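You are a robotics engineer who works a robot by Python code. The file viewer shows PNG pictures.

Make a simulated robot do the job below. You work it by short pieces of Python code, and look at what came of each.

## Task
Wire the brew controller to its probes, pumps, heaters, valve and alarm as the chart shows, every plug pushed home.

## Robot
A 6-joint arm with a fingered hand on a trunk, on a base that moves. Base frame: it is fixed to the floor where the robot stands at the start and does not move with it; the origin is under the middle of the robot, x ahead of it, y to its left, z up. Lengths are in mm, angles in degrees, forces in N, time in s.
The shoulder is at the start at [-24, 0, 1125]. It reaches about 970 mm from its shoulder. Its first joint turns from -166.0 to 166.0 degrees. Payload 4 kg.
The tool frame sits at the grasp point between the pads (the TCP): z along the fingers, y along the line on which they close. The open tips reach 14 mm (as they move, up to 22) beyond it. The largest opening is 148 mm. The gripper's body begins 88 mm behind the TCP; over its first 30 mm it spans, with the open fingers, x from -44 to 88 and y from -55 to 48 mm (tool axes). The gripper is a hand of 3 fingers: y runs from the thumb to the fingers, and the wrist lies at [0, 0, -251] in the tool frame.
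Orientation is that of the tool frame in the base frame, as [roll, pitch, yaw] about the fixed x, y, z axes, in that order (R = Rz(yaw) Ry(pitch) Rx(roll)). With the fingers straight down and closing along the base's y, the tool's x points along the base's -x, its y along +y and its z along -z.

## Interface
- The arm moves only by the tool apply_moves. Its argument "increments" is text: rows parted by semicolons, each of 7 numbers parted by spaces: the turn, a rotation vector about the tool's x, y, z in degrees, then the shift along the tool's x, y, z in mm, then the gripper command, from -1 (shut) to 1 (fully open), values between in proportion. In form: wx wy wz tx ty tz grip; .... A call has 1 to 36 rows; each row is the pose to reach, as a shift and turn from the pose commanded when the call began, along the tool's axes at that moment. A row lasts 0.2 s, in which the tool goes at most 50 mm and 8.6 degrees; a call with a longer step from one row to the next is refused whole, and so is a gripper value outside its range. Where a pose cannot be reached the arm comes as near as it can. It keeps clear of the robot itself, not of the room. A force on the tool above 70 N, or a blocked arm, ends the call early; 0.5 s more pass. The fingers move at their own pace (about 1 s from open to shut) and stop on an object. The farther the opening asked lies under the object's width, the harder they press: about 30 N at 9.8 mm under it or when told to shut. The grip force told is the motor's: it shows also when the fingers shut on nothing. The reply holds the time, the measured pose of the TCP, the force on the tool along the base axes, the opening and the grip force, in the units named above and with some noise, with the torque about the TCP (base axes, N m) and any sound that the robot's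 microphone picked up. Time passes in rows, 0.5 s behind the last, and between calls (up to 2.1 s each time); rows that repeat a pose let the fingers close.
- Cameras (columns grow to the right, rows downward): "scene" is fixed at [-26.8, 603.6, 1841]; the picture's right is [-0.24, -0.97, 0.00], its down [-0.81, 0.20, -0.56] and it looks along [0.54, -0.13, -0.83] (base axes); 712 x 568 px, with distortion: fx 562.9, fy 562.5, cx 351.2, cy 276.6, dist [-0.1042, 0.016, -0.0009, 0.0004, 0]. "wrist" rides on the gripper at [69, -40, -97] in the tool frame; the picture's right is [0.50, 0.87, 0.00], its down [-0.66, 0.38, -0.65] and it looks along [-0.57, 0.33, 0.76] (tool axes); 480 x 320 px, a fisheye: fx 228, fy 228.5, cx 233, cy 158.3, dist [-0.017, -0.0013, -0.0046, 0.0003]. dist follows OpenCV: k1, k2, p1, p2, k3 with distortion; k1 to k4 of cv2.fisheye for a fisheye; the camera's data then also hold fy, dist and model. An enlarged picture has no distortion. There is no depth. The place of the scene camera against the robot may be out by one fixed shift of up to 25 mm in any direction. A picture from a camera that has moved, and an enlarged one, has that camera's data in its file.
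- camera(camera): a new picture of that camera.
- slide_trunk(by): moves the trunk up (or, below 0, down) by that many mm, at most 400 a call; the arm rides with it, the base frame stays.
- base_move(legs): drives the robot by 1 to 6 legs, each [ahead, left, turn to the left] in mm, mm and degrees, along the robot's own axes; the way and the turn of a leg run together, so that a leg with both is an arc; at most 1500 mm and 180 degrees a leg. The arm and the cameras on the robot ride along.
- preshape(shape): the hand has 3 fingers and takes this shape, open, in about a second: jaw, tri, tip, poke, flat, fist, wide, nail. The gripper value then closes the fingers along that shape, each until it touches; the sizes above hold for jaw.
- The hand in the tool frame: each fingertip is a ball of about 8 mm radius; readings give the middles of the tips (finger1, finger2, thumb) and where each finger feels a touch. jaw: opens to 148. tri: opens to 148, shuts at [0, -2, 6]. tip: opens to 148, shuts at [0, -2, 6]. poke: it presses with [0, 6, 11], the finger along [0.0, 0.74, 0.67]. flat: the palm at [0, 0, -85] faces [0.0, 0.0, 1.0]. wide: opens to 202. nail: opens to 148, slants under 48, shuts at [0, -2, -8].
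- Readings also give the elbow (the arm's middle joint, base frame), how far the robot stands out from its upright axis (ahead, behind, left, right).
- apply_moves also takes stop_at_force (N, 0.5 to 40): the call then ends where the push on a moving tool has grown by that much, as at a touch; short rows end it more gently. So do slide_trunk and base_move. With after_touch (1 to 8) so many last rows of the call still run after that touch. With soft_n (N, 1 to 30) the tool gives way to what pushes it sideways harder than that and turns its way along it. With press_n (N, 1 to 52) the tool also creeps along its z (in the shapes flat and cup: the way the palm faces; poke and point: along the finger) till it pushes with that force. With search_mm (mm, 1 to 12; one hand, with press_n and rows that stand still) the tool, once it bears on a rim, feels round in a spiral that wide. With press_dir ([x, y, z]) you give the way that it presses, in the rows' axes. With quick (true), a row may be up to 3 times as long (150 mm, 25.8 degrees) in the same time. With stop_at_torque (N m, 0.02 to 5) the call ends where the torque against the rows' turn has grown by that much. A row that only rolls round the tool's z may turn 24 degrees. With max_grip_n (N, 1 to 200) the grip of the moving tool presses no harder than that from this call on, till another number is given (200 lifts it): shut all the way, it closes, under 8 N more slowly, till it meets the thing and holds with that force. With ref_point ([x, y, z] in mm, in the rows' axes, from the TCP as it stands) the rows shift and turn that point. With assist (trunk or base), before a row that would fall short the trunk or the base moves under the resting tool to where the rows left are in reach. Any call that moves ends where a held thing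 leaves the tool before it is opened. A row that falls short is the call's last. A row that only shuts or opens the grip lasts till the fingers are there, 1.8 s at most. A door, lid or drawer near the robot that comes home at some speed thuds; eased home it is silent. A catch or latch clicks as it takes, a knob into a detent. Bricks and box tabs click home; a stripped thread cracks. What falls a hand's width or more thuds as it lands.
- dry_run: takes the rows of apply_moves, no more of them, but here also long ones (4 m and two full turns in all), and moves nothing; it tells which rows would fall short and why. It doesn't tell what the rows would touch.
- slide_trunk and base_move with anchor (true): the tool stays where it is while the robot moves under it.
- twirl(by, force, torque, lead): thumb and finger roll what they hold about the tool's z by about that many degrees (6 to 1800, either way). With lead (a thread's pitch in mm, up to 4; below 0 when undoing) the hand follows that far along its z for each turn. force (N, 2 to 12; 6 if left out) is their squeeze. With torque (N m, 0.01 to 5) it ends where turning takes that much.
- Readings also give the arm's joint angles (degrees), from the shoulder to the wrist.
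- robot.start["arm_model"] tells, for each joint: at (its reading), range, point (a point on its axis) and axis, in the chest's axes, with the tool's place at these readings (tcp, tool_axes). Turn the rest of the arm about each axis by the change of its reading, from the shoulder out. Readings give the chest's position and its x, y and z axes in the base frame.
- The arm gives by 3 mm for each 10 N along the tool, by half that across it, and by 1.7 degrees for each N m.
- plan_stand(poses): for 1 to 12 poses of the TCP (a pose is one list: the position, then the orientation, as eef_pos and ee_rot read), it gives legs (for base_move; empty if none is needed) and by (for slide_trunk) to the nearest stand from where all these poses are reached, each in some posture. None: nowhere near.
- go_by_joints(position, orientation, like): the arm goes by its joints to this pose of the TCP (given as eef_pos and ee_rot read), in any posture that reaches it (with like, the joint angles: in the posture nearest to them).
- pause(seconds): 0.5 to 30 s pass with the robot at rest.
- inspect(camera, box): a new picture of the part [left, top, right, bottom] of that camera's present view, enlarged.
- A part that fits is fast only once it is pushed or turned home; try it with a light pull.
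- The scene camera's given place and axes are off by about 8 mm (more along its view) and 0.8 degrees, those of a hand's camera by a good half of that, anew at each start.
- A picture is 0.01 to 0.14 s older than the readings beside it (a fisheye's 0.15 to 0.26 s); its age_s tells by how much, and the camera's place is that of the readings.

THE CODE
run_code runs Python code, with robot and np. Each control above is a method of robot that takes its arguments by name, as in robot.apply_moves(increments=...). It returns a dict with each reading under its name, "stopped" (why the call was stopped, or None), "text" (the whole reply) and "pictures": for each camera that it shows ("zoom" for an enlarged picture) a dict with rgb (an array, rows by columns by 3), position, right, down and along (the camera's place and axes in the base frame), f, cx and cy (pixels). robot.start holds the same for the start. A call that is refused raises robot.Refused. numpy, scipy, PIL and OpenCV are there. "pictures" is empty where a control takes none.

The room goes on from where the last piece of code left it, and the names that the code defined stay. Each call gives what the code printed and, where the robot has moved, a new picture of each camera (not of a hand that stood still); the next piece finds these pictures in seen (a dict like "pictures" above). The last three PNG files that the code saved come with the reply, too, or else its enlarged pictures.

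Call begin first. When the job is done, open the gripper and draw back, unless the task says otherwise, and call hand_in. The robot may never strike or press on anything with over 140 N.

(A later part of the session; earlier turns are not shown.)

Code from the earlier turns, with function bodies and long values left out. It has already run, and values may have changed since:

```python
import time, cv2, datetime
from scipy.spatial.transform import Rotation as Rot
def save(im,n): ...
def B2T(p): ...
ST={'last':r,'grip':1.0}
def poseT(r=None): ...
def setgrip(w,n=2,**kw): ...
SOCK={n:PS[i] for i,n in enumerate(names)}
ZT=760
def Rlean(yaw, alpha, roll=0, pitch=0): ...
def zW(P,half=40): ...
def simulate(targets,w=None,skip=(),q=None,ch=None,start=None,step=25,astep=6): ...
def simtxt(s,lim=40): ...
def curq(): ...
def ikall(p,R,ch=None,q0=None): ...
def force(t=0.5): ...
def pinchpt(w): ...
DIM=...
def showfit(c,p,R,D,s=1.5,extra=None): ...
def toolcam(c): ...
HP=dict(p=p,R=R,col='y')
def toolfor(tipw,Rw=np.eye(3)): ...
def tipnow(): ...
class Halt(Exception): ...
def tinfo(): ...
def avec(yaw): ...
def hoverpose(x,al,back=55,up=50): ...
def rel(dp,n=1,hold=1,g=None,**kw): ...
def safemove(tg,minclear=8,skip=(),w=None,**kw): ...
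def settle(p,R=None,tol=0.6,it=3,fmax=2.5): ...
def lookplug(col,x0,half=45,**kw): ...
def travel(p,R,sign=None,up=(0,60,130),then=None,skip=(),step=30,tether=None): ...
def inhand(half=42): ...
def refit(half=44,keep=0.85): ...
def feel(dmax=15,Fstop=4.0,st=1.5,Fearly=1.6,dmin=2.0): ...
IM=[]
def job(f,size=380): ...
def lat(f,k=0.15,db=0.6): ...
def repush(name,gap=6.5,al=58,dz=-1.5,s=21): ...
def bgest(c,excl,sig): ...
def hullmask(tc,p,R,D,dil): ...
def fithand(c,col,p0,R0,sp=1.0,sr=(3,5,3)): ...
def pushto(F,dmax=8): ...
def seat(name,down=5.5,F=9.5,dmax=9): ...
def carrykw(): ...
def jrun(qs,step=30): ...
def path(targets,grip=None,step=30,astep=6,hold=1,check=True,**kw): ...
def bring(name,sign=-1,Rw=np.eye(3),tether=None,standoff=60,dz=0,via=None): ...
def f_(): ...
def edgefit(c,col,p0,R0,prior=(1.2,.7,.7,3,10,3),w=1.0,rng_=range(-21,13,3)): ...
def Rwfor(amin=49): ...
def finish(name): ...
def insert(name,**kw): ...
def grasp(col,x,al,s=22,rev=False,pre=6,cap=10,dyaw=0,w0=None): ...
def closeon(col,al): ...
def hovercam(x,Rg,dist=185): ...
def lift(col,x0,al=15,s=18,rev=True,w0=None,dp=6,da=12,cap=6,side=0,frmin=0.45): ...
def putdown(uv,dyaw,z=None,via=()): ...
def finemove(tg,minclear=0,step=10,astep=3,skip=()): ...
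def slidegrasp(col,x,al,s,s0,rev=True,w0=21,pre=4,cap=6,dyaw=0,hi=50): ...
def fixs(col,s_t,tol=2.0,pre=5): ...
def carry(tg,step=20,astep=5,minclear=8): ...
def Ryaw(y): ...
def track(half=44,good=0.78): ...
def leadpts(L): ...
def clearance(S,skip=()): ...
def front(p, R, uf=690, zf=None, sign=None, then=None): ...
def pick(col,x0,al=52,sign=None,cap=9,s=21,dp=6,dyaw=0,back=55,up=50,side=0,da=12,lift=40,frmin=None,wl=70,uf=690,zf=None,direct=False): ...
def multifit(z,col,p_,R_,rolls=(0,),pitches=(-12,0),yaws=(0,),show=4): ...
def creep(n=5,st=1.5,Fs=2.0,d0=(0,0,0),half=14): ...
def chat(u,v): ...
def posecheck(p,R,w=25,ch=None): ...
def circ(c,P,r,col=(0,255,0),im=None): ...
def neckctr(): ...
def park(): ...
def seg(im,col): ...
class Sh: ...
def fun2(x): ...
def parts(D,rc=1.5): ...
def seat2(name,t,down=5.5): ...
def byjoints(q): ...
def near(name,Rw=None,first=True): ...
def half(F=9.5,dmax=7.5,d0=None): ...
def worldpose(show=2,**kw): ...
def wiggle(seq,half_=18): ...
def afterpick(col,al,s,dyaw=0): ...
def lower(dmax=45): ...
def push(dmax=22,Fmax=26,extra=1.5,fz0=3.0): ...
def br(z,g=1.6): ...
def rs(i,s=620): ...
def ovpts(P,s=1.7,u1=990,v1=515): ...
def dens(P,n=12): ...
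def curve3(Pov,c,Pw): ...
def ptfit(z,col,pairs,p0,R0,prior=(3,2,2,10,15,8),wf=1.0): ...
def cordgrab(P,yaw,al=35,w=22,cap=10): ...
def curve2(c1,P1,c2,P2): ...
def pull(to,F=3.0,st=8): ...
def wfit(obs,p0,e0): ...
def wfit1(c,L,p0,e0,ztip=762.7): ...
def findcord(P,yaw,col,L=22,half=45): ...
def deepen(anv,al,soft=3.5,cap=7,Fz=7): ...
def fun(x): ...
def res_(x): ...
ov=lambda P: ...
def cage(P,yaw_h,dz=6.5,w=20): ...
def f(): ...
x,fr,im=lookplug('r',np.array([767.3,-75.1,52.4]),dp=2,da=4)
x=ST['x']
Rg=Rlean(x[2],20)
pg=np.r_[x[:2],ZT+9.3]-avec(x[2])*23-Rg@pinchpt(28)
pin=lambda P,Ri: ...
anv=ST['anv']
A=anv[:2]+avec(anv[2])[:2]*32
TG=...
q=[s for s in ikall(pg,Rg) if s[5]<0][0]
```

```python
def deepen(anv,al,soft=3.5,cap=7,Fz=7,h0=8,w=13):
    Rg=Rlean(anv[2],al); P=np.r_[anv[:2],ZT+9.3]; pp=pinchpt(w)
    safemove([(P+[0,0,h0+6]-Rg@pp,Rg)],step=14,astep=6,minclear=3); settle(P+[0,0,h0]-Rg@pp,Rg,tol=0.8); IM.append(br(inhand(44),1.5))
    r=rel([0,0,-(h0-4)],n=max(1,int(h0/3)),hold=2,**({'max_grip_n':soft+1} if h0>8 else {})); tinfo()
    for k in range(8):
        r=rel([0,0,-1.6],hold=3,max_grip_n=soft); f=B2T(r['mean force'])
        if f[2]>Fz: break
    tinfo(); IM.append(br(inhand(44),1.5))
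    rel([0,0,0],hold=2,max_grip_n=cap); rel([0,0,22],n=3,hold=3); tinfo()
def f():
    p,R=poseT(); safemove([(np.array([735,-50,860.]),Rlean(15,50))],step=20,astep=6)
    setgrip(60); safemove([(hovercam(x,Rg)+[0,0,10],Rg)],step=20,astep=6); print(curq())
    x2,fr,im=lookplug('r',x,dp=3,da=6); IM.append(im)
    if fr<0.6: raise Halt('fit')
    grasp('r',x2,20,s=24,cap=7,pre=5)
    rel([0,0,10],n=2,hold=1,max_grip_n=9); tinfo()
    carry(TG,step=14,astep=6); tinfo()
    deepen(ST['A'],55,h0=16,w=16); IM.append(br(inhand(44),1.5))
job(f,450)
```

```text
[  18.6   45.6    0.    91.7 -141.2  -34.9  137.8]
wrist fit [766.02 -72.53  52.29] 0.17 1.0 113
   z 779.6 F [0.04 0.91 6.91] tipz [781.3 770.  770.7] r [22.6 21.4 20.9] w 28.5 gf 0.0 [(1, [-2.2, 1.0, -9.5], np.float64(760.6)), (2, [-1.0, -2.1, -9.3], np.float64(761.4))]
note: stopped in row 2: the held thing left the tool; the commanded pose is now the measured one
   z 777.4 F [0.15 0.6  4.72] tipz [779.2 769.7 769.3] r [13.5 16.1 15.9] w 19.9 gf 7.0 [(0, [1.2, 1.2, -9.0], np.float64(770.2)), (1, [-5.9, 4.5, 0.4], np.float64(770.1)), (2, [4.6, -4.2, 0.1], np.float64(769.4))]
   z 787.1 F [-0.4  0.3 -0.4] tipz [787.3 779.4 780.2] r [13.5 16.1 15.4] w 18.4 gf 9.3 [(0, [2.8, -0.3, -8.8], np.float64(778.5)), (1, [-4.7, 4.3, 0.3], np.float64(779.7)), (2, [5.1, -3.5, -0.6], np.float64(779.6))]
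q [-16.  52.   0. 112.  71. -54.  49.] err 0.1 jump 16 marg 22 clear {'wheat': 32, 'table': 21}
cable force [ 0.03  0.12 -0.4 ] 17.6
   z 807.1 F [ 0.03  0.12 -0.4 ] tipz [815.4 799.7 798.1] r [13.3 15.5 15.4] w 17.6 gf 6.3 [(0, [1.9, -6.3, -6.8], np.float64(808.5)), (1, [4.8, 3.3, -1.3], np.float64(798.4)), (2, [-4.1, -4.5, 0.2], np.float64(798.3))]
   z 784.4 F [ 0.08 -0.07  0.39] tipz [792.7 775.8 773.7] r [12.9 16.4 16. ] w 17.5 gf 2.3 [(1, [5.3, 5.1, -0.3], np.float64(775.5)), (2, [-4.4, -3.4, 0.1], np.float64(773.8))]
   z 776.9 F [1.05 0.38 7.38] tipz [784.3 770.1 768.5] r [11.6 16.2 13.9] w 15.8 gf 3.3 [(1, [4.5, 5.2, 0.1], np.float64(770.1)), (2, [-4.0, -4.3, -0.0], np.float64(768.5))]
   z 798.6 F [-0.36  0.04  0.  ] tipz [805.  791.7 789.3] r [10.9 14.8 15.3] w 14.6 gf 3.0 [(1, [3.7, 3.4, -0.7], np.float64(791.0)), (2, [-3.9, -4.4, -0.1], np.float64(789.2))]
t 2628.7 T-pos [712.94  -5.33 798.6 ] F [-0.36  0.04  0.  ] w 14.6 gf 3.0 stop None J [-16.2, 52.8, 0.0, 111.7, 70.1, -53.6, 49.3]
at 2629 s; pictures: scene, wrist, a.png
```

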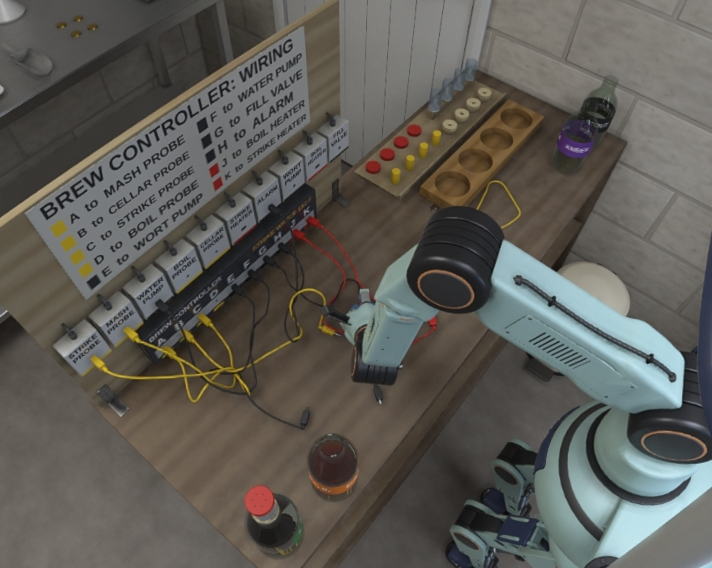

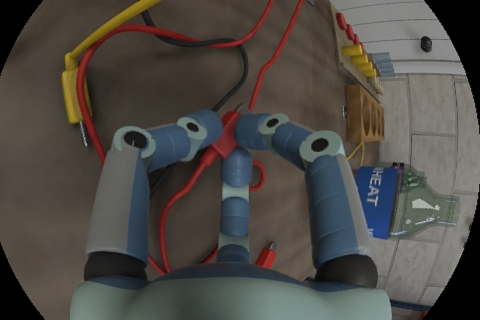

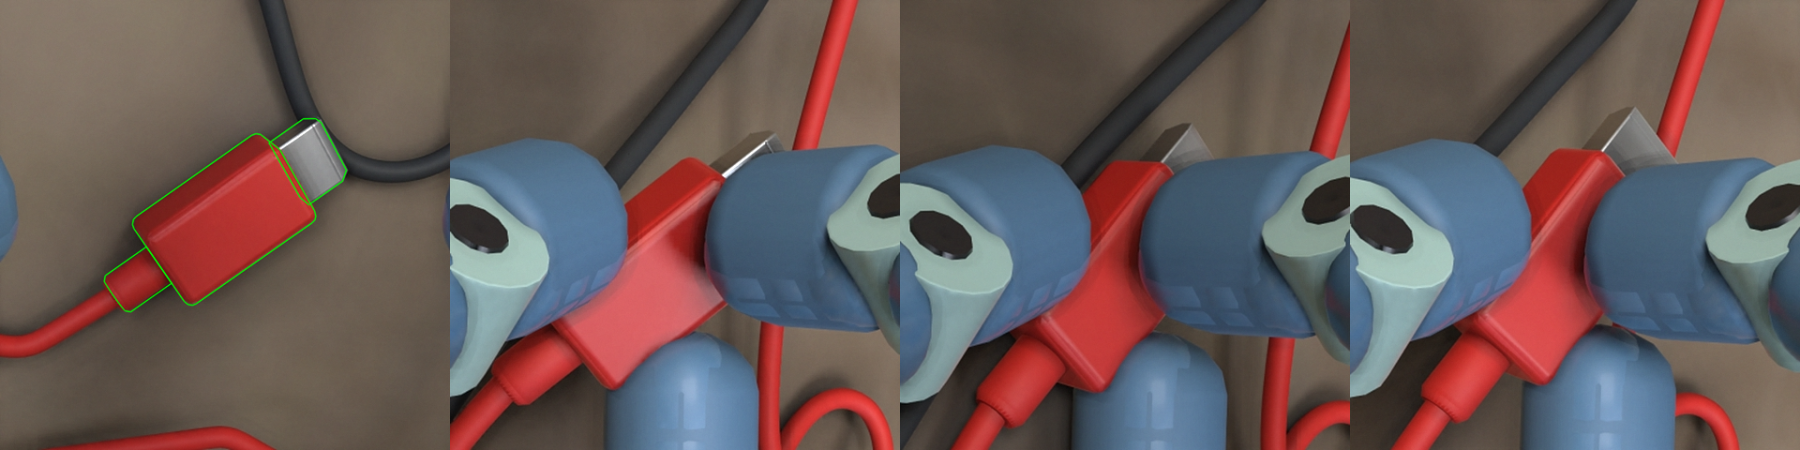

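```python
rel([0,0,0],hold=2,max_grip_n=11); tinfo()
Rl=Rlean(0,52); p0=pinchpt(15)+Rl.T@np.array([23,-0.5,-1.]); R0=Rl.T; HP.update(col='r',p0=p0,R0=R0,p=p0,R=R0)
z=inhand(44); res=multifit(z,'r',p0,R0,pitches=(-8,4),yaws=(0,),rolls=(-8,8),show=3); p,R=poseT(); ST['res']=res; ST['z']=z
ims=[br(z,1.4)]
for r in res[:2]:
    print('  yaw,pitch(+down),roll',Rot.from_matrix(R@r[2]).as_euler('ZYX',degrees=True).round(1),'face',(p+R@r[1]).round(1)); ims.append(showfit(toolcam(z),r[1],r[2],DIM['r'],s=1))
save(np.hstack(ims),'a')
```

```text
z 798.5 F [ 0.15 -0.75 -0.03] tipz [803.7 791.6 789.4] r [ 8.7 15.6 14. ] w 13.3 gf 4.8 [(1, [5.0, 4.7, 0.7], np.float64(792.3)), (2, [-3.4, -3.8, 1.1], np.float64(790.5))]
(-8, 4, 0) [ -0.2  -0.3   0.3  -1.1 -10.8   3. ] 0.81 lean 46 [[-13.7, -2.3, 14.3], [-21.9, -14.1, 1.1], [-21.5, 13.0, 3.5]]
(-8, -8, 0) [ 0.4 -0.1  0.8 -0.3  2.1  4.5] 0.789 lean 47 [[-14.1, -2.4, 14.0], [-22.0, -14.4, 0.7], [-21.8, 12.8, 3.0]]
(8, -8, 0) [-0.2 -0.5 -0.5 -2.2 -1.2  0.5] 0.665 lean 43 [[-12.8, 1.6, 15.0], [-20.5, -13.7, 5.6], [-22.2, 13.2, 1.2]]
  yaw,pitch(+down),roll [-43.   -9.1  -9.9] face [729.1 -22.4 791.6]
  yaw,pitch(+down),roll [-43.4  -8.1  -9.4] face [729.3 -22.4 791.6]
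at 2629 s; pictures: scene, wrist, a.png
```

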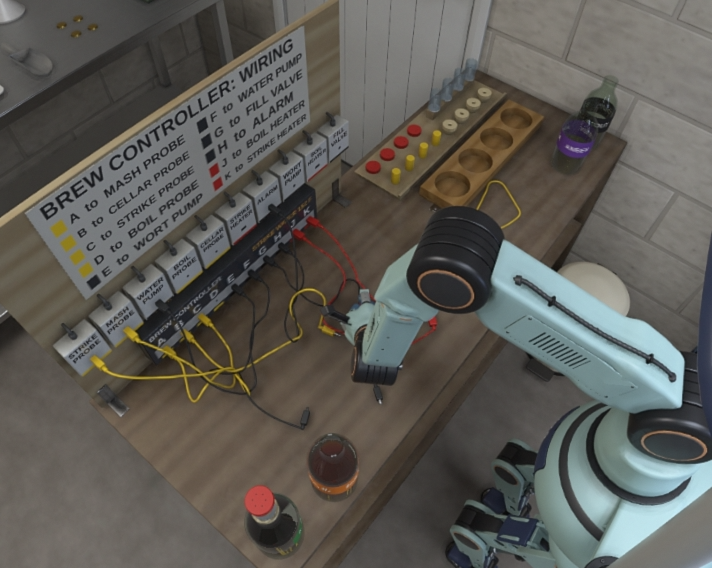

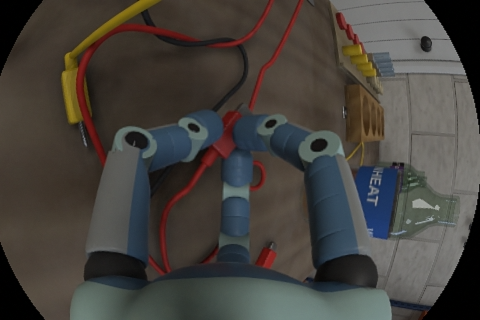

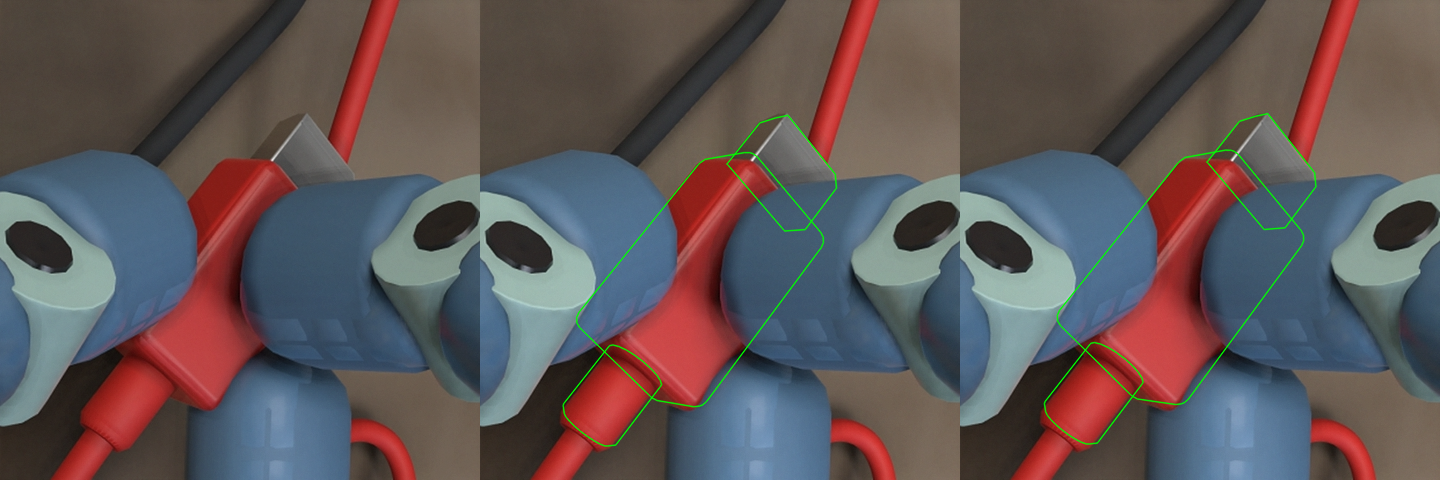

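```python
r=ST['res'][0]; HP.update(p=r[1],R=r[2])
def f():
    p,R=poseT(); a=avec(-47.6); n=np.array([-a[1],a[0],0])
    safemove([(p-a*30-n*32+[0,0,18],R)],step=20)
    ST['A']=findcord([722,-12],-47,'k',L=18)
job(f,600)
```

```text
cord [722.6 -11.5 762. ] -47.1 n 37 width 3.8 res 0.18
t 2631.0 T-pos [669.8  -6.1 816. ] F [-0.31 -0.18 -0.22] w 13.1 gf 4.6 stop None J [-18.1, 48.8, 0.0, 120.7, 68.8, -55.7, 54.8]
at 2631 s; pictures: scene, wrist, a.png
```

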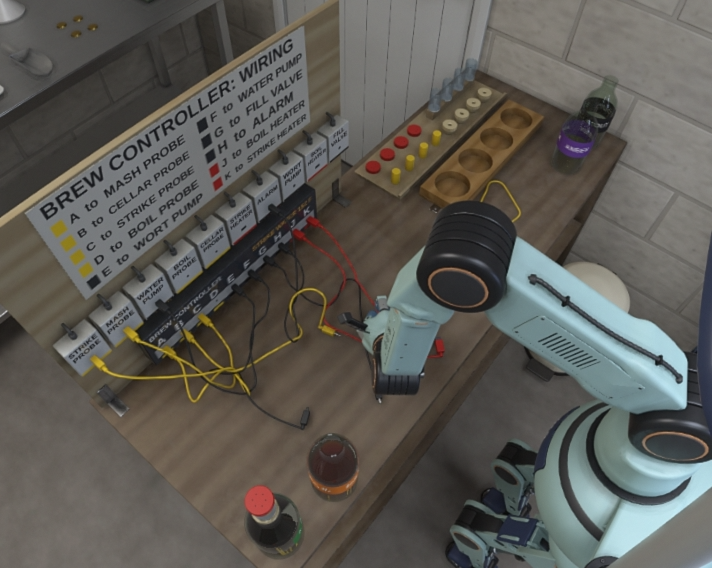

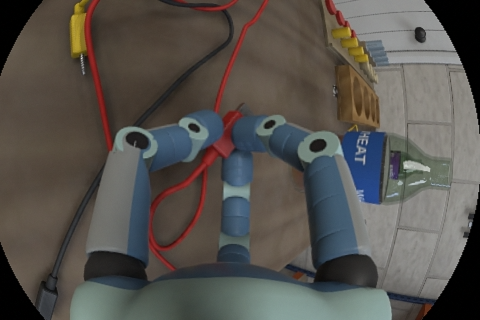

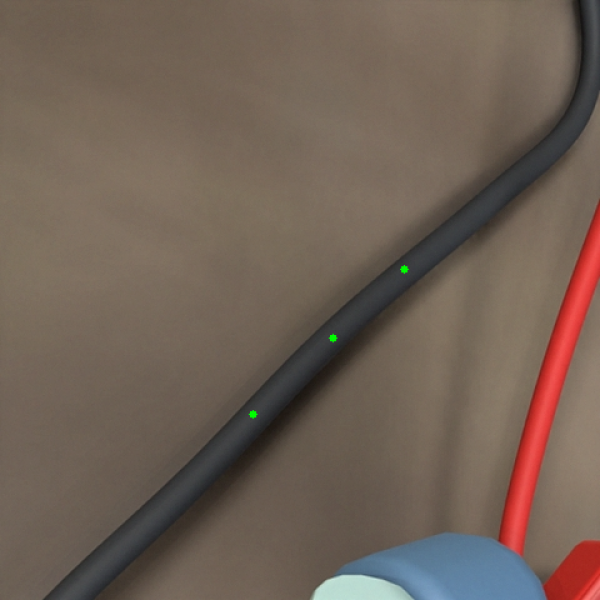

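```python
def hfit(col=None,pitches=(-6,6),rolls=(0,),show=1):
    col=col or HP['col']; z=inhand(44); res=multifit(z,col,HP['p'],HP['R'],pitches=pitches,rolls=rolls,show=2); r=res[0]; HP.update(p=r[1],R=r[2]); p,R=poseT()
    print('  world yaw,pitch(+down),roll',Rot.from_matrix(R@r[2]).as_euler('ZYX',degrees=True).round(1)); IM.append(showfit(toolcam(z),r[1],r[2],DIM[col],s=1))
def f():
    A=ST['A'].copy(); a=avec(A[2])[:2]; A[:2]+=-a*5+np.array([-a[1],a[0]])*1.3
    deepen(A,56,h0=10,w=16,cap=9,Fz=8); hfit(rolls=(0,9))
job(f,500)
```

```text
z 786.1 F [-0.14 -0.42 -0.32] tipz [793.3 778.5 774.8] r [11.6 14.7 16.7] w 15.1 gf 3.0 [(1, [3.4, 5.1, -0.8], np.float64(777.7)), (2, [-4.0, -5.0, 1.8], np.float64(776.7))]
   z 776.4 F [ 2.48  0.65 11.06] tipz [783.  770.6 767.6] r [10.4 16.5 13.5] w 15.0 gf 3.9 [(0, [1.0, -7.7, -6.4], np.float64(776.7)), (1, [4.5, 5.4, -0.4], np.float64(770.2)), (2, [-0.3, -5.3, -4.3], np.float64(763.4))]
   z 795.2 F [-0.11  0.02 -0.17] tipz [800.5 790.4 787. ] r [ 8.4 15.7 13.1] w 12.8 gf 6.3 [(0, [-0.2, -5.6, -8.0], np.float64(792.4)), (1, [3.7, 4.2, -1.3], np.float64(789.1)), (2, [-2.9, -3.7, 0.4], np.float64(787.3))]
(0, 6, 0) [ 0.4 -1.4  1.1  1.  -0.2  1.6] 0.643 lean 51 [[-15.8, -0.3, 13.9], [-22.0, -13.8, 2.1], [-22.1, 13.6, 2.7]]
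(9, 6, 0) [ 0.4 -1.   1.4 -3.   0.3  2. ] 0.62 lean 52 [[-15.8, 0.5, 13.8], [-22.1, -13.8, 3.2], [-21.9, 13.5, 1.5]]
  world yaw,pitch(+down),roll [-41.8  -4.3  -8.5]
t 2644.1 T-pos [721.36  -5.82 795.2 ] F [-0.11  0.02 -0.17] w 12.8 gf 6.3 stop None J [-16.1, 54.1, 0.0, 110.1, 69.3, -54.4, 49.6]
at 2644 s; pictures: scene, wrist, a.png
```

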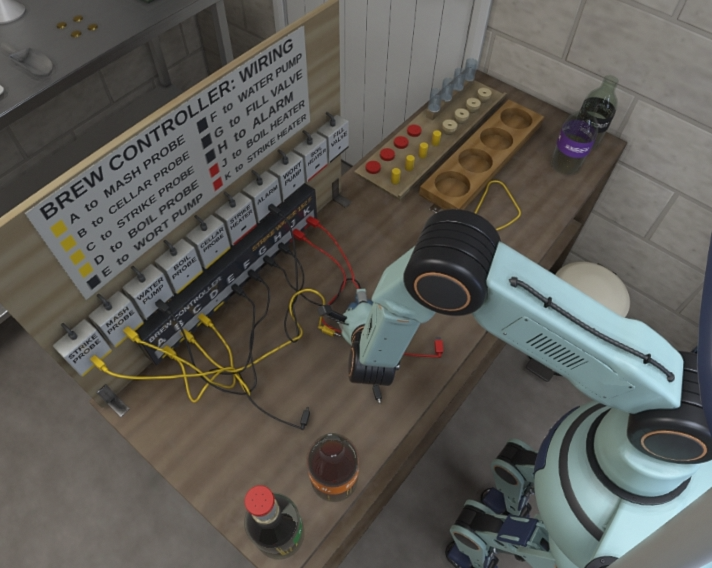

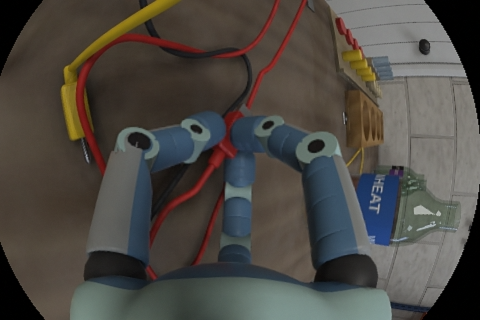

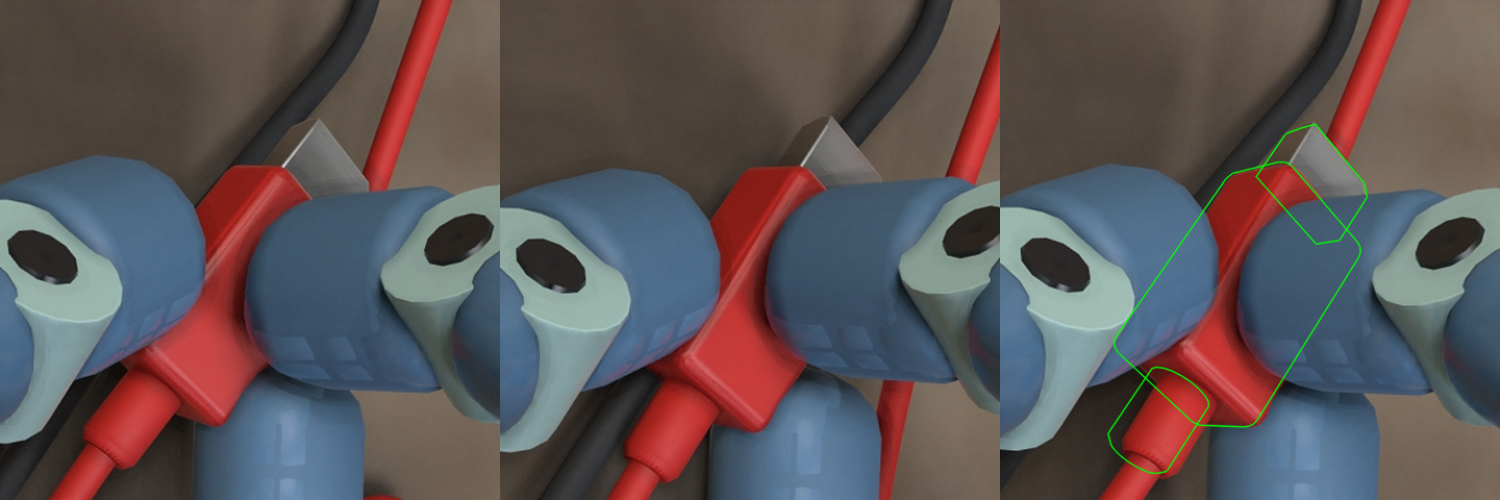

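```python
print(DIM['r'])
z=inhand(44); k=480/500; D=DIM['r']; w,h=D['W']/2-.5,D['H']/2-.5
pairs=[((D['Lp'],6,2.25),(316,124)),((D['Lp'],-6,2.25),(366,192)),((-.5,w,h),(287,169)),((-27.5,w,h),(186,347)),((-27.5,-w,h),(260,421)),((-37.6,0,0),(153,455))]
p_,R_=ptfit(z,'r',[(P,np.array(uv)*k) for P,uv in pairs],HP['p'],HP['R'],prior=(5,4,5,20,20,10))
p2,R2,x_,s0,s1=edgefit(z,'r',p_,R_,rng_=range(-3,4,3)); t=np.array(ST['last']['fingertips']); print(x_.round(1),s0,s1,((t-p2)@R2).round(1),np.degrees(np.arcsin(R2[2,0])))
print(Rot.from_matrix(poseT()[1]@R2).as_euler('ZYX',degrees=True))
save(np.hstack([showfit(toolcam(z),p_,R_,D,s=1.3),showfit(toolcam(z),p2,R2,D,s=1.3)]),'a')
```

```text
{'L': 28, 'W': 16, 'H': 12, 'Lr': 9.6, 'Dr': 7.8, 'Lp': 9, 'Dp': 12, 'Hp': 4.5}
ptfit [ 0.3 -0.6  0.9  4.9  5.2 -0.4] [-0.7 -0.4 -0.4  0.2  1.2 -1.2 -0.5 -1.4  0.8  1.5 -0.9  0.8  0.1 -0.2  0.2  0.2  0.3 -0.   1. ] lean 57 [[-17.1, 1.3, 13.3], [-22.1, -13.1, 2.2], [-22.3, 14.2, 0.5]]
[ 0.3  0.  -0.1 -0.8 -2.3  1.2] 0.5542410854929037 0.8085848640214705 [[-17.    1.1  13.2]
 [-22.7 -13.1   2.2]
 [-22.4  14.2   0.8]] 54.19301372603943
[-41.41  -1.35  -4.27]
at 2644 s; pictures: a.png
```

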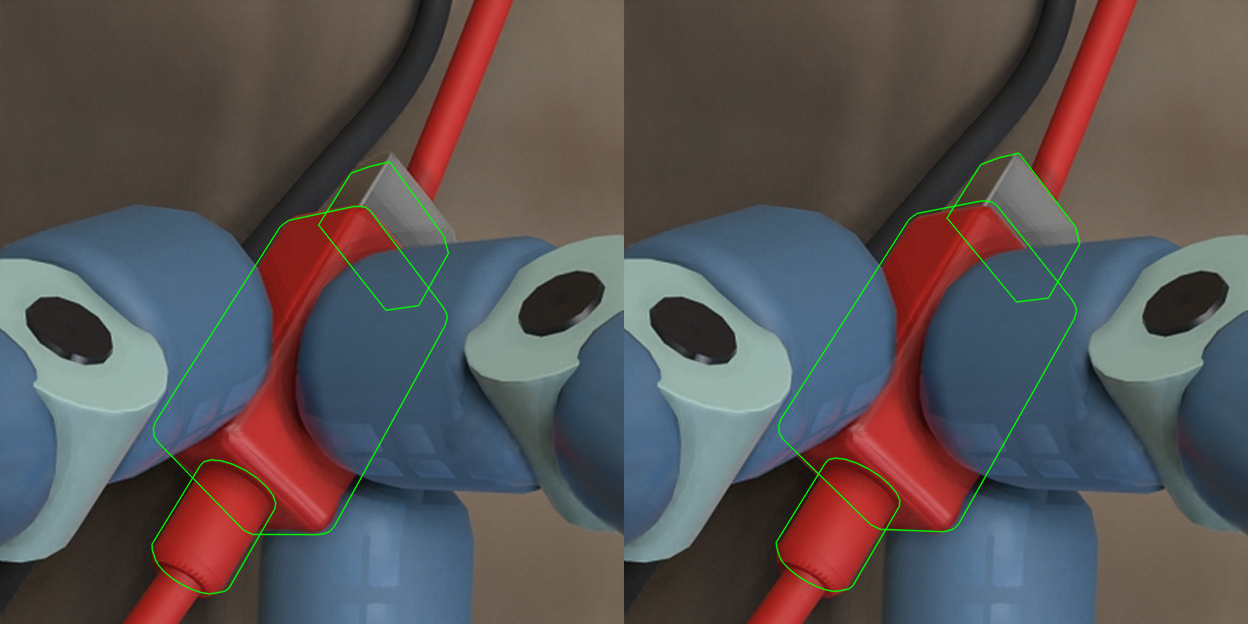

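```python
HP.update(p=p2,R=R2,fr=0.8)
def f():
    p,R=poseT(); pp,Rt=toolfor(SOCK['STRIKE HEATER']-[50,0,-3])
    carry([(np.array([725,0,860.]),R),(np.array([740,60,930.]),Ryaw(-10)),(np.array([780,85,975.]),Ryaw(0)),(pp,Rt)],step=20,astep=6)
    tinfo(); IM.append(track())
job(f,600)
```

```text
q [ -9.  33.   0. 104.  30. -21.  43.] err 0.0 jump 8 marg 20 clear {'table': 34}
cable force [ 0.05 -0.07  0.16] 12.6
   z 978.7 F [ 0.05 -0.07  0.16] tipz [983.9 972.4 971.2] r [ 9.  15.6 13.1] w 12.6 gf 6.5 [(0, [4.5, -3.0, -7.6], np.float64(976.3)), (1, [-0.6, 5.4, 0.4], np.float64(972.8)), (2, [0.4, -4.9, -0.1], np.float64(971.1))]
track [ 0.1 -0.1 -0.7 -1.1 -3.7  4.1] 0.48 0.84 taken lean 50
t 2658.0 T-pos [863.38  87.01 978.7 ] F [ 0.29 -0.16 -0.38] w 12.6 gf 6.1 stop None J [-8.9, 33.2, 0.0, 104.0, 30.8, -21.0, 42.2]
at 2658 s; pictures: scene, wrist, a.png
```

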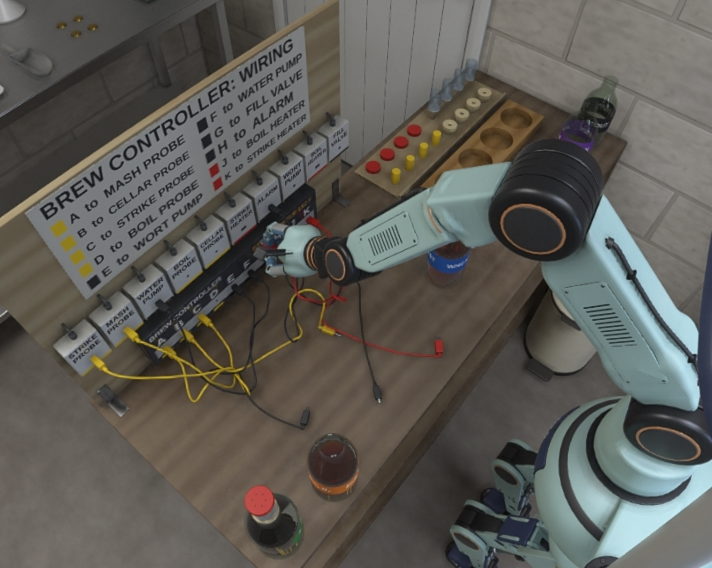

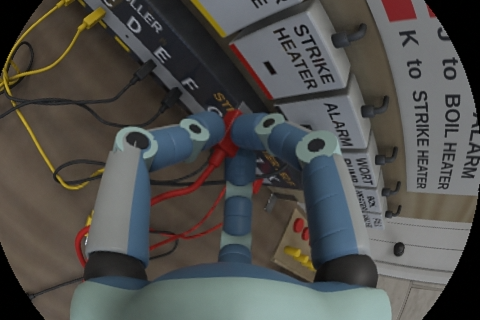

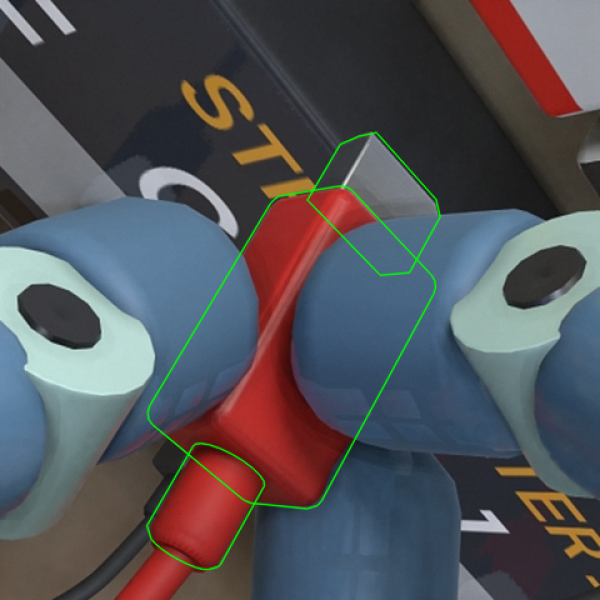

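```python
def f():
    near('STRIKE HEATER'); tinfo(); p,R=poseT(); print(Rot.from_matrix(R@HP['R']).as_euler('ZYX',degrees=True))
job(f,560)
```

```text
track [-0.3 -0.  -0.1 -0.2 -1.4 -1.8] 0.55 0.88 taken lean 49
lean in hand 49, nose up 0
J [ -8.2  37.6   0.   91.2  63.8 -11.1  10.8]
track [ 0.1  0.  -0.1 -0.4  0.2 -0.6] 0.74 0.81 taken lean 49
hole [949.    83.71 966.  ] size [13.62  5.88] tip [938.08  85.22 967.62] tip-hole [-10.92   1.51   1.62]
hole [949.    82.64 963.37] size [13.88  5.88] tip [941.76  83.89 964.64] tip-hole [-7.24  1.25  1.27]
hole [949.    82.37 963.62] size [14.5   7.75] tip [944.69  82.8  964.44] tip-hole [-4.31  0.42  0.82]
   z 973.9 F [-0.06 -0.08 -0.15] tipz [979.  966.4 966. ] r [ 9.5 15.7 14.2] w 14.3 gf 4.1 [(1, [-1.1, 5.8, 1.4], np.float64(967.7)), (2, [1.2, -6.3, 0.5], np.float64(966.5))]
[-0.73 -0.06 -0.36]
t 2664.8 T-pos [912.03  85.61 973.9 ] F [-0.06 -0.08 -0.15] w 14.3 gf 4.1 stop None J [-7.9, 38.6, 0.0, 89.5, 66.1, -10.6, 8.3]
at 2665 s; pictures: scene, wrist, a.png
```

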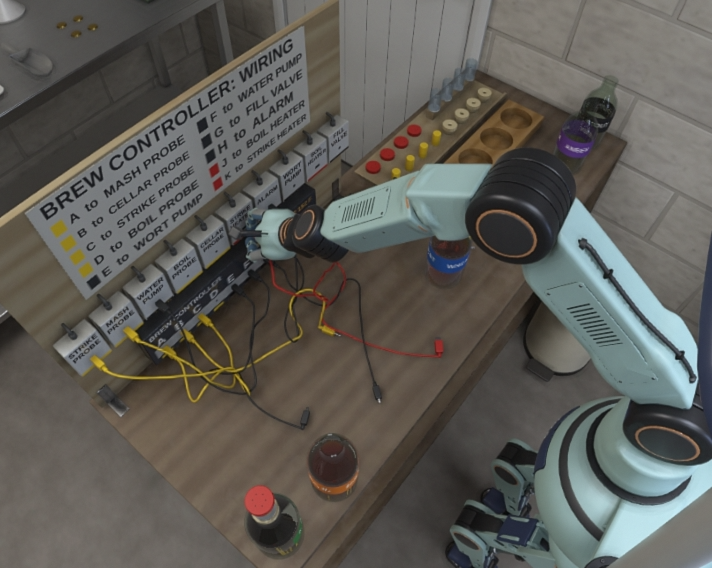

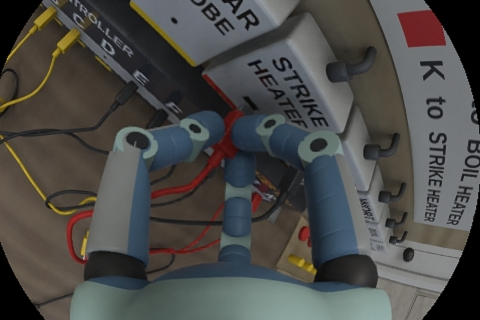

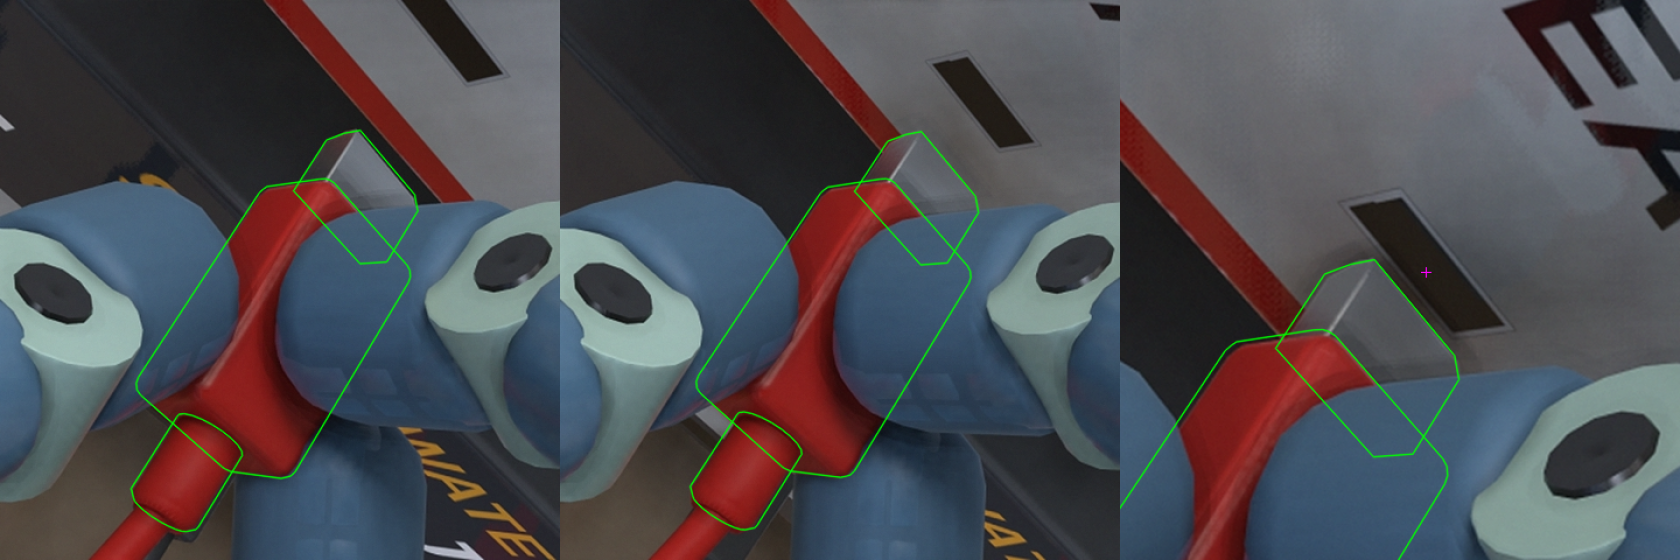

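```python
def f():
    creep(6,st=1.5,Fs=2.0,d0=(0,0.2,0.0),half=16); tinfo()
job(f,360)
```

```text
[945.2  84.1 963.9] [-0.5  0.5 -0.6]
   [947.3  83.1 963.3] [-0.2  0.4  0.1]
   [947.6  84.7 963.8] [-0.8  0.2  0.3]
   [949.4  82.4 965.7] [-1.9 -0.2  1.5]
   [950.   82.4 965.7] [-3.4  0.1  1.6]
   z 975.2 F [-3.13 -0.21  1.63] tipz [979.  969.3 968.8] r [ 7.5 16.1 11.7] w 12.5 gf 8.7 [(0, [5.3, -4.5, -7.1], np.float64(972.0)), (1, [-0.6, 6.3, 0.7], np.float64(970.0)), (2, [-0.5, -5.2, -0.2], np.float64(968.6))]
t 2670.3 T-pos [917.37  85.2  975.2 ] F [-3.13 -0.21  1.63] w 12.5 gf 8.7 stop None J [-7.8, 39.3, 0.0, 88.0, 70.2, -10.2, 4.1]
at 2670 s; pictures: scene, wrist, a.png
```

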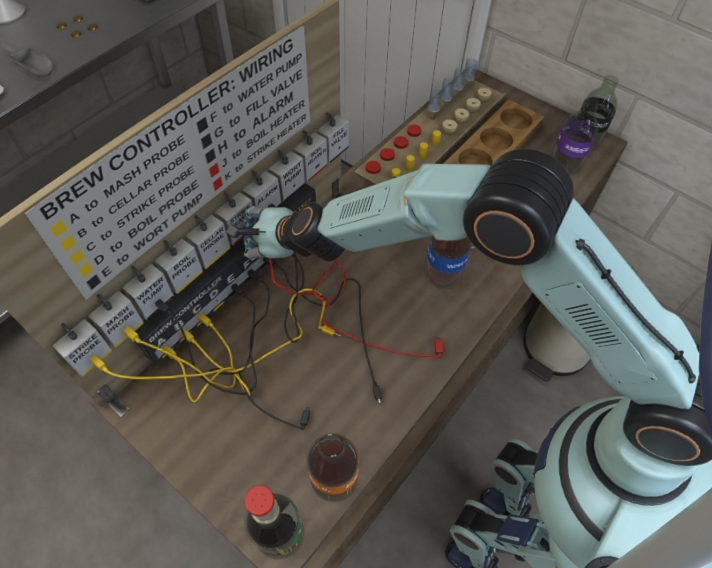

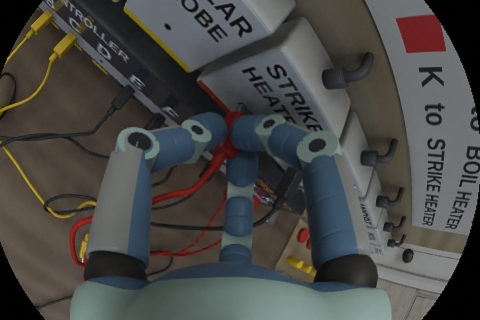

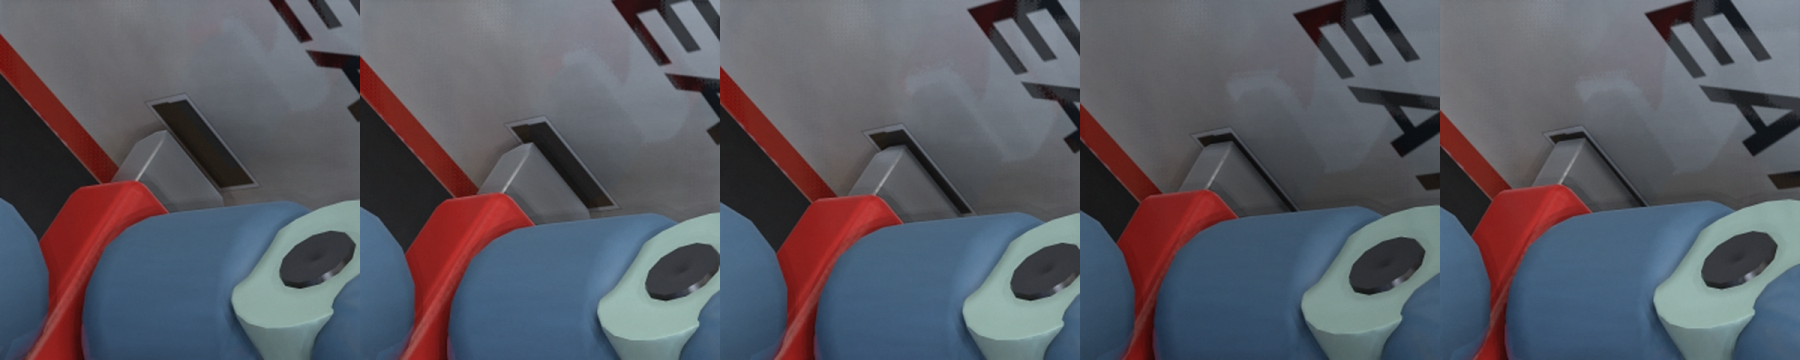

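```python
def f():
    IM.append(br(zW(tipnow(),12),1.8))
    rel([-3,0,0],hold=2); IM.append(track(good=0.7)); p,R=poseT(); print(Rot.from_matrix(R@HP['R']).as_euler('ZYX',degrees=True),tipnow()); tinfo()
    IM.append(br(zW(tipnow(),14),1.8))
job(f,560)
```

```text
track [ 0.2 -0.7  0.4 -0.5  1.2  1.6] 0.68 0.87 taken lean 50
[ 1.01  1.02 -0.85] [948.99  82.72 965.3 ]
   z 974.9 F [ 0.62 -0.13  1.5 ] tipz [979.6 969.  968.5] r [ 8.6 16.1 11.7] w 12.3 gf 9.1 [(0, [4.2, -4.6, -8.9], np.float64(970.7)), (1, [-1.2, 6.2, -0.1], np.float64(968.9)), (2, [-0.4, -4.2, -0.3], np.float64(968.2))]
t 2671.5 T-pos [916.21  85.32 974.9 ] F [ 0.62 -0.13  1.5 ] w 12.3 gf 9.1 stop None J [-7.9, 39.1, 0.0, 88.4, 68.6, -10.4, 5.7]
at 2672 s; pictures: scene, wrist, a.png
```

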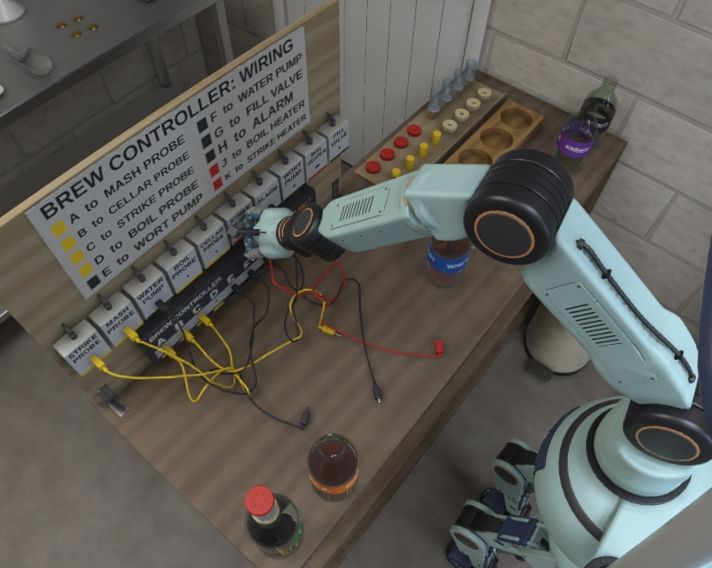

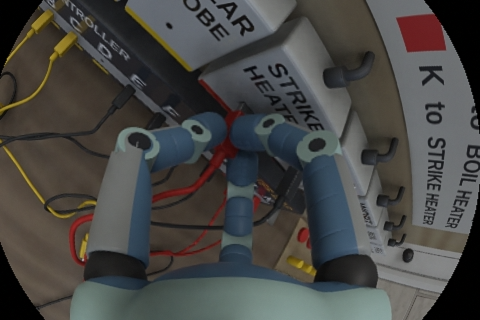

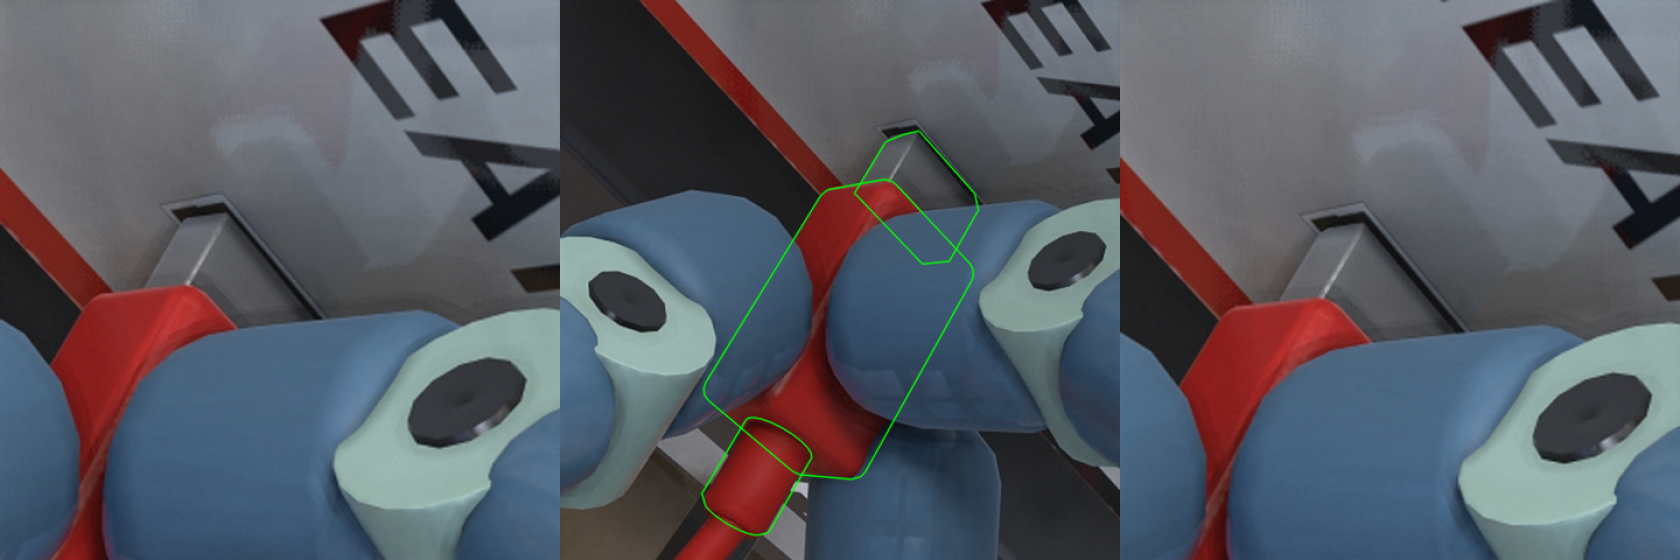

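```python
def f():
    r=rel([2.5,0.4,1.2],hold=3); print(B2T(r['mean force']))
    r=rel([1.5,0,0],hold=3); print(B2T(r['mean force'])); IM.append(br(zW(tipnow(),14),1.8))
    rel([1.5,0,0.3],hold=2,max_grip_n=17); tinfo()
    t_,ok=pushto(12,6); ST['t'],ST['ok']=t_,ok; tinfo(); IM.append(br(zW(tipnow(),14),1.8)); IM.append(br(inhand(44),1.6))
job(f,560)
```

```text
[-2.01  0.22  1.44]
[-3.16 -0.2   1.7 ]
   z 975.9 F [-4.48 -0.14  3.45] tipz [981.1 971.1 969.4] r [ 8.2 15.1 11.5] w 13.4 gf 17.4 [(0, [3.7, -3.6, -10.0], np.float64(971.1)), (1, [-0.5, 4.3, -0.9], np.float64(970.2)), (2, [-0.9, -4.6, -0.4], np.float64(969.0))]
   pushto 1.5: -6.9 -0.6 4.3  | 3.0: -9.0 0.0 3.9  | 4.5: -11.9 -0.8 4.8  | 6.0: -14.2 0.1 4.6 
   z 978.2 F [-14.2    0.13   4.63] tipz [981.7 973.3 971.7] r [ 6.8 15.4 11.5] w 14.6 gf 17.2 [(0, [3.3, -3.6, -7.9], np.float64(973.8)), (1, [-0.8, 3.8, 0.7], np.float64(974.0)), (2, [-0.7, -5.3, 0.5], np.float64(972.2))]
t 2678.5 T-pos [923.61  86.48 978.2 ] F [-14.2    0.13   4.63] w 14.6 gf 17.2 stop None J [-7.8, 39.7, 0.0, 86.3, 77.7, -9.9, -3.5]
at 2679 s; pictures: scene, wrist, a.png
```

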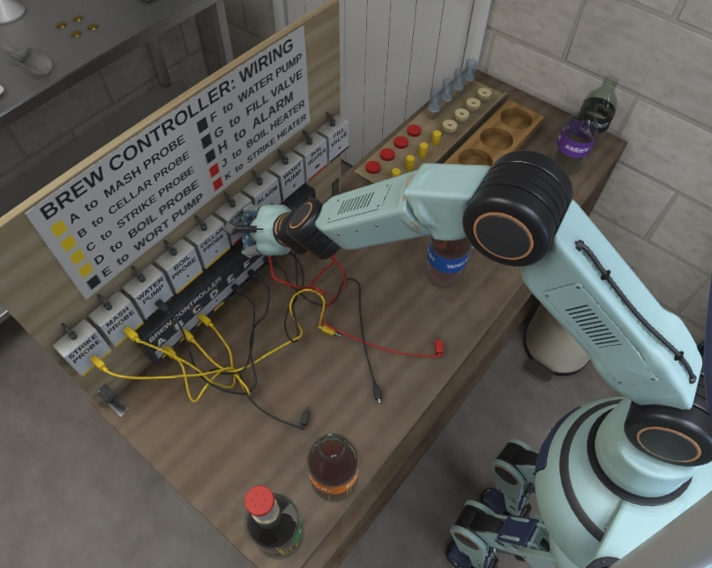

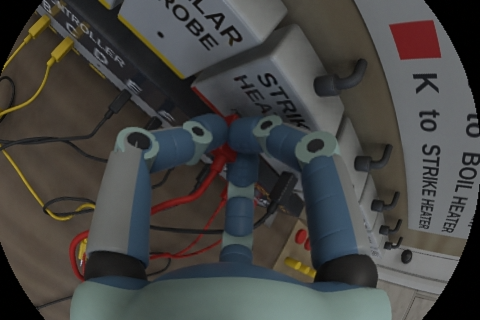

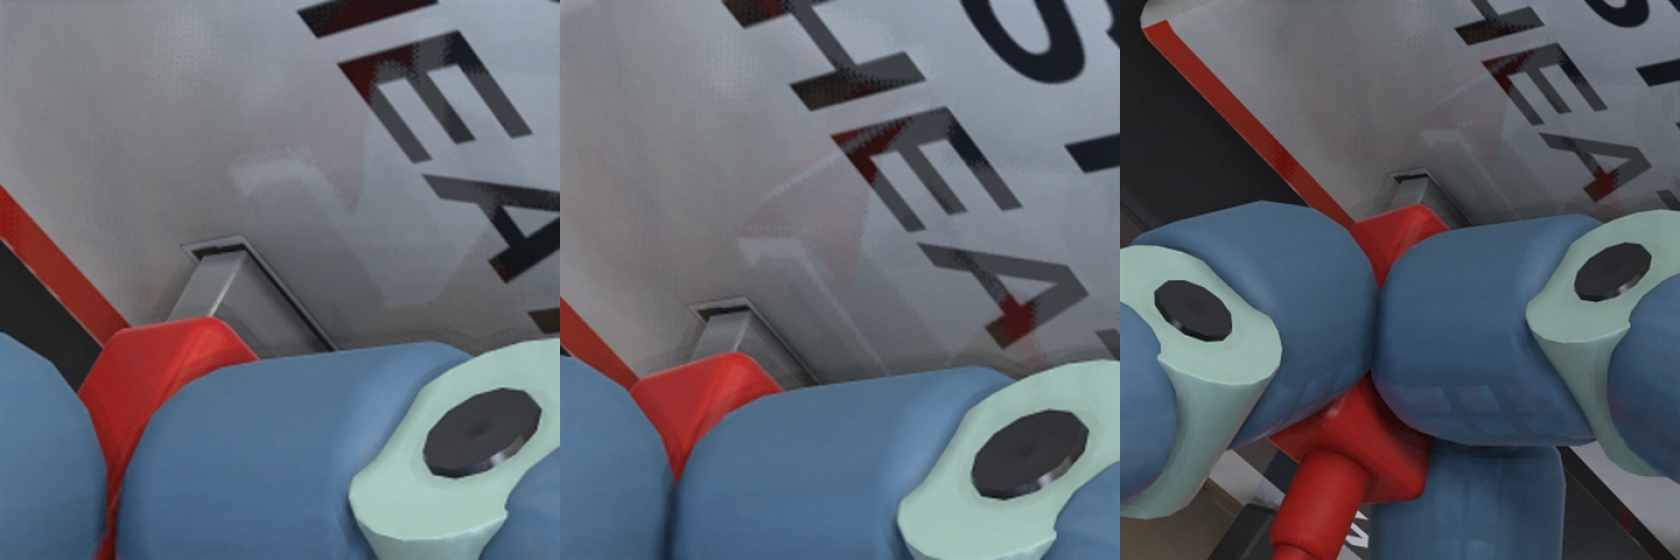

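```python
def f():
    rel([0,0,0],hold=1,max_grip_n=22)
    wiggle([(1,1.2,-1),(1,-2,0),(1,1.2,0.5),(1,-0.4,0.5)],14); tinfo(); IM.append(br(inhand(44),1.6))
job(f,560)
```

```text
(1, 1.2, -1) [-15.   -1.8   6.1] 
   (1, -2, 0) [-15.7   0.4   6. ] 
   (1, 1.2, 0.5) [-16.7  -1.3   6.6] 
   (1, -0.4, 0.5) [-17.1  -0.2   7.5] 
   z 978.7 F [-17.09  -0.19   7.49] tipz [981.8 973.8 972.2] r [ 4.9 15.4 11.5] w 14.5 gf 22.4 [(0, [3.8, -4.0, -7.6], np.float64(974.2)), (1, [-0.5, 4.7, -0.2], np.float64(973.6)), (2, [-1.3, -4.9, 0.2], np.float64(972.4))]
t 2682.8 T-pos [924.32  83.94 978.7 ] F [-17.09  -0.19   7.49] w 14.5 gf 22.4 stop None J [-7.7, 40.1, 0.0, 85.6, 79.4, -9.8, -5.3]
at 2683 s; pictures: scene, wrist, a.png
```

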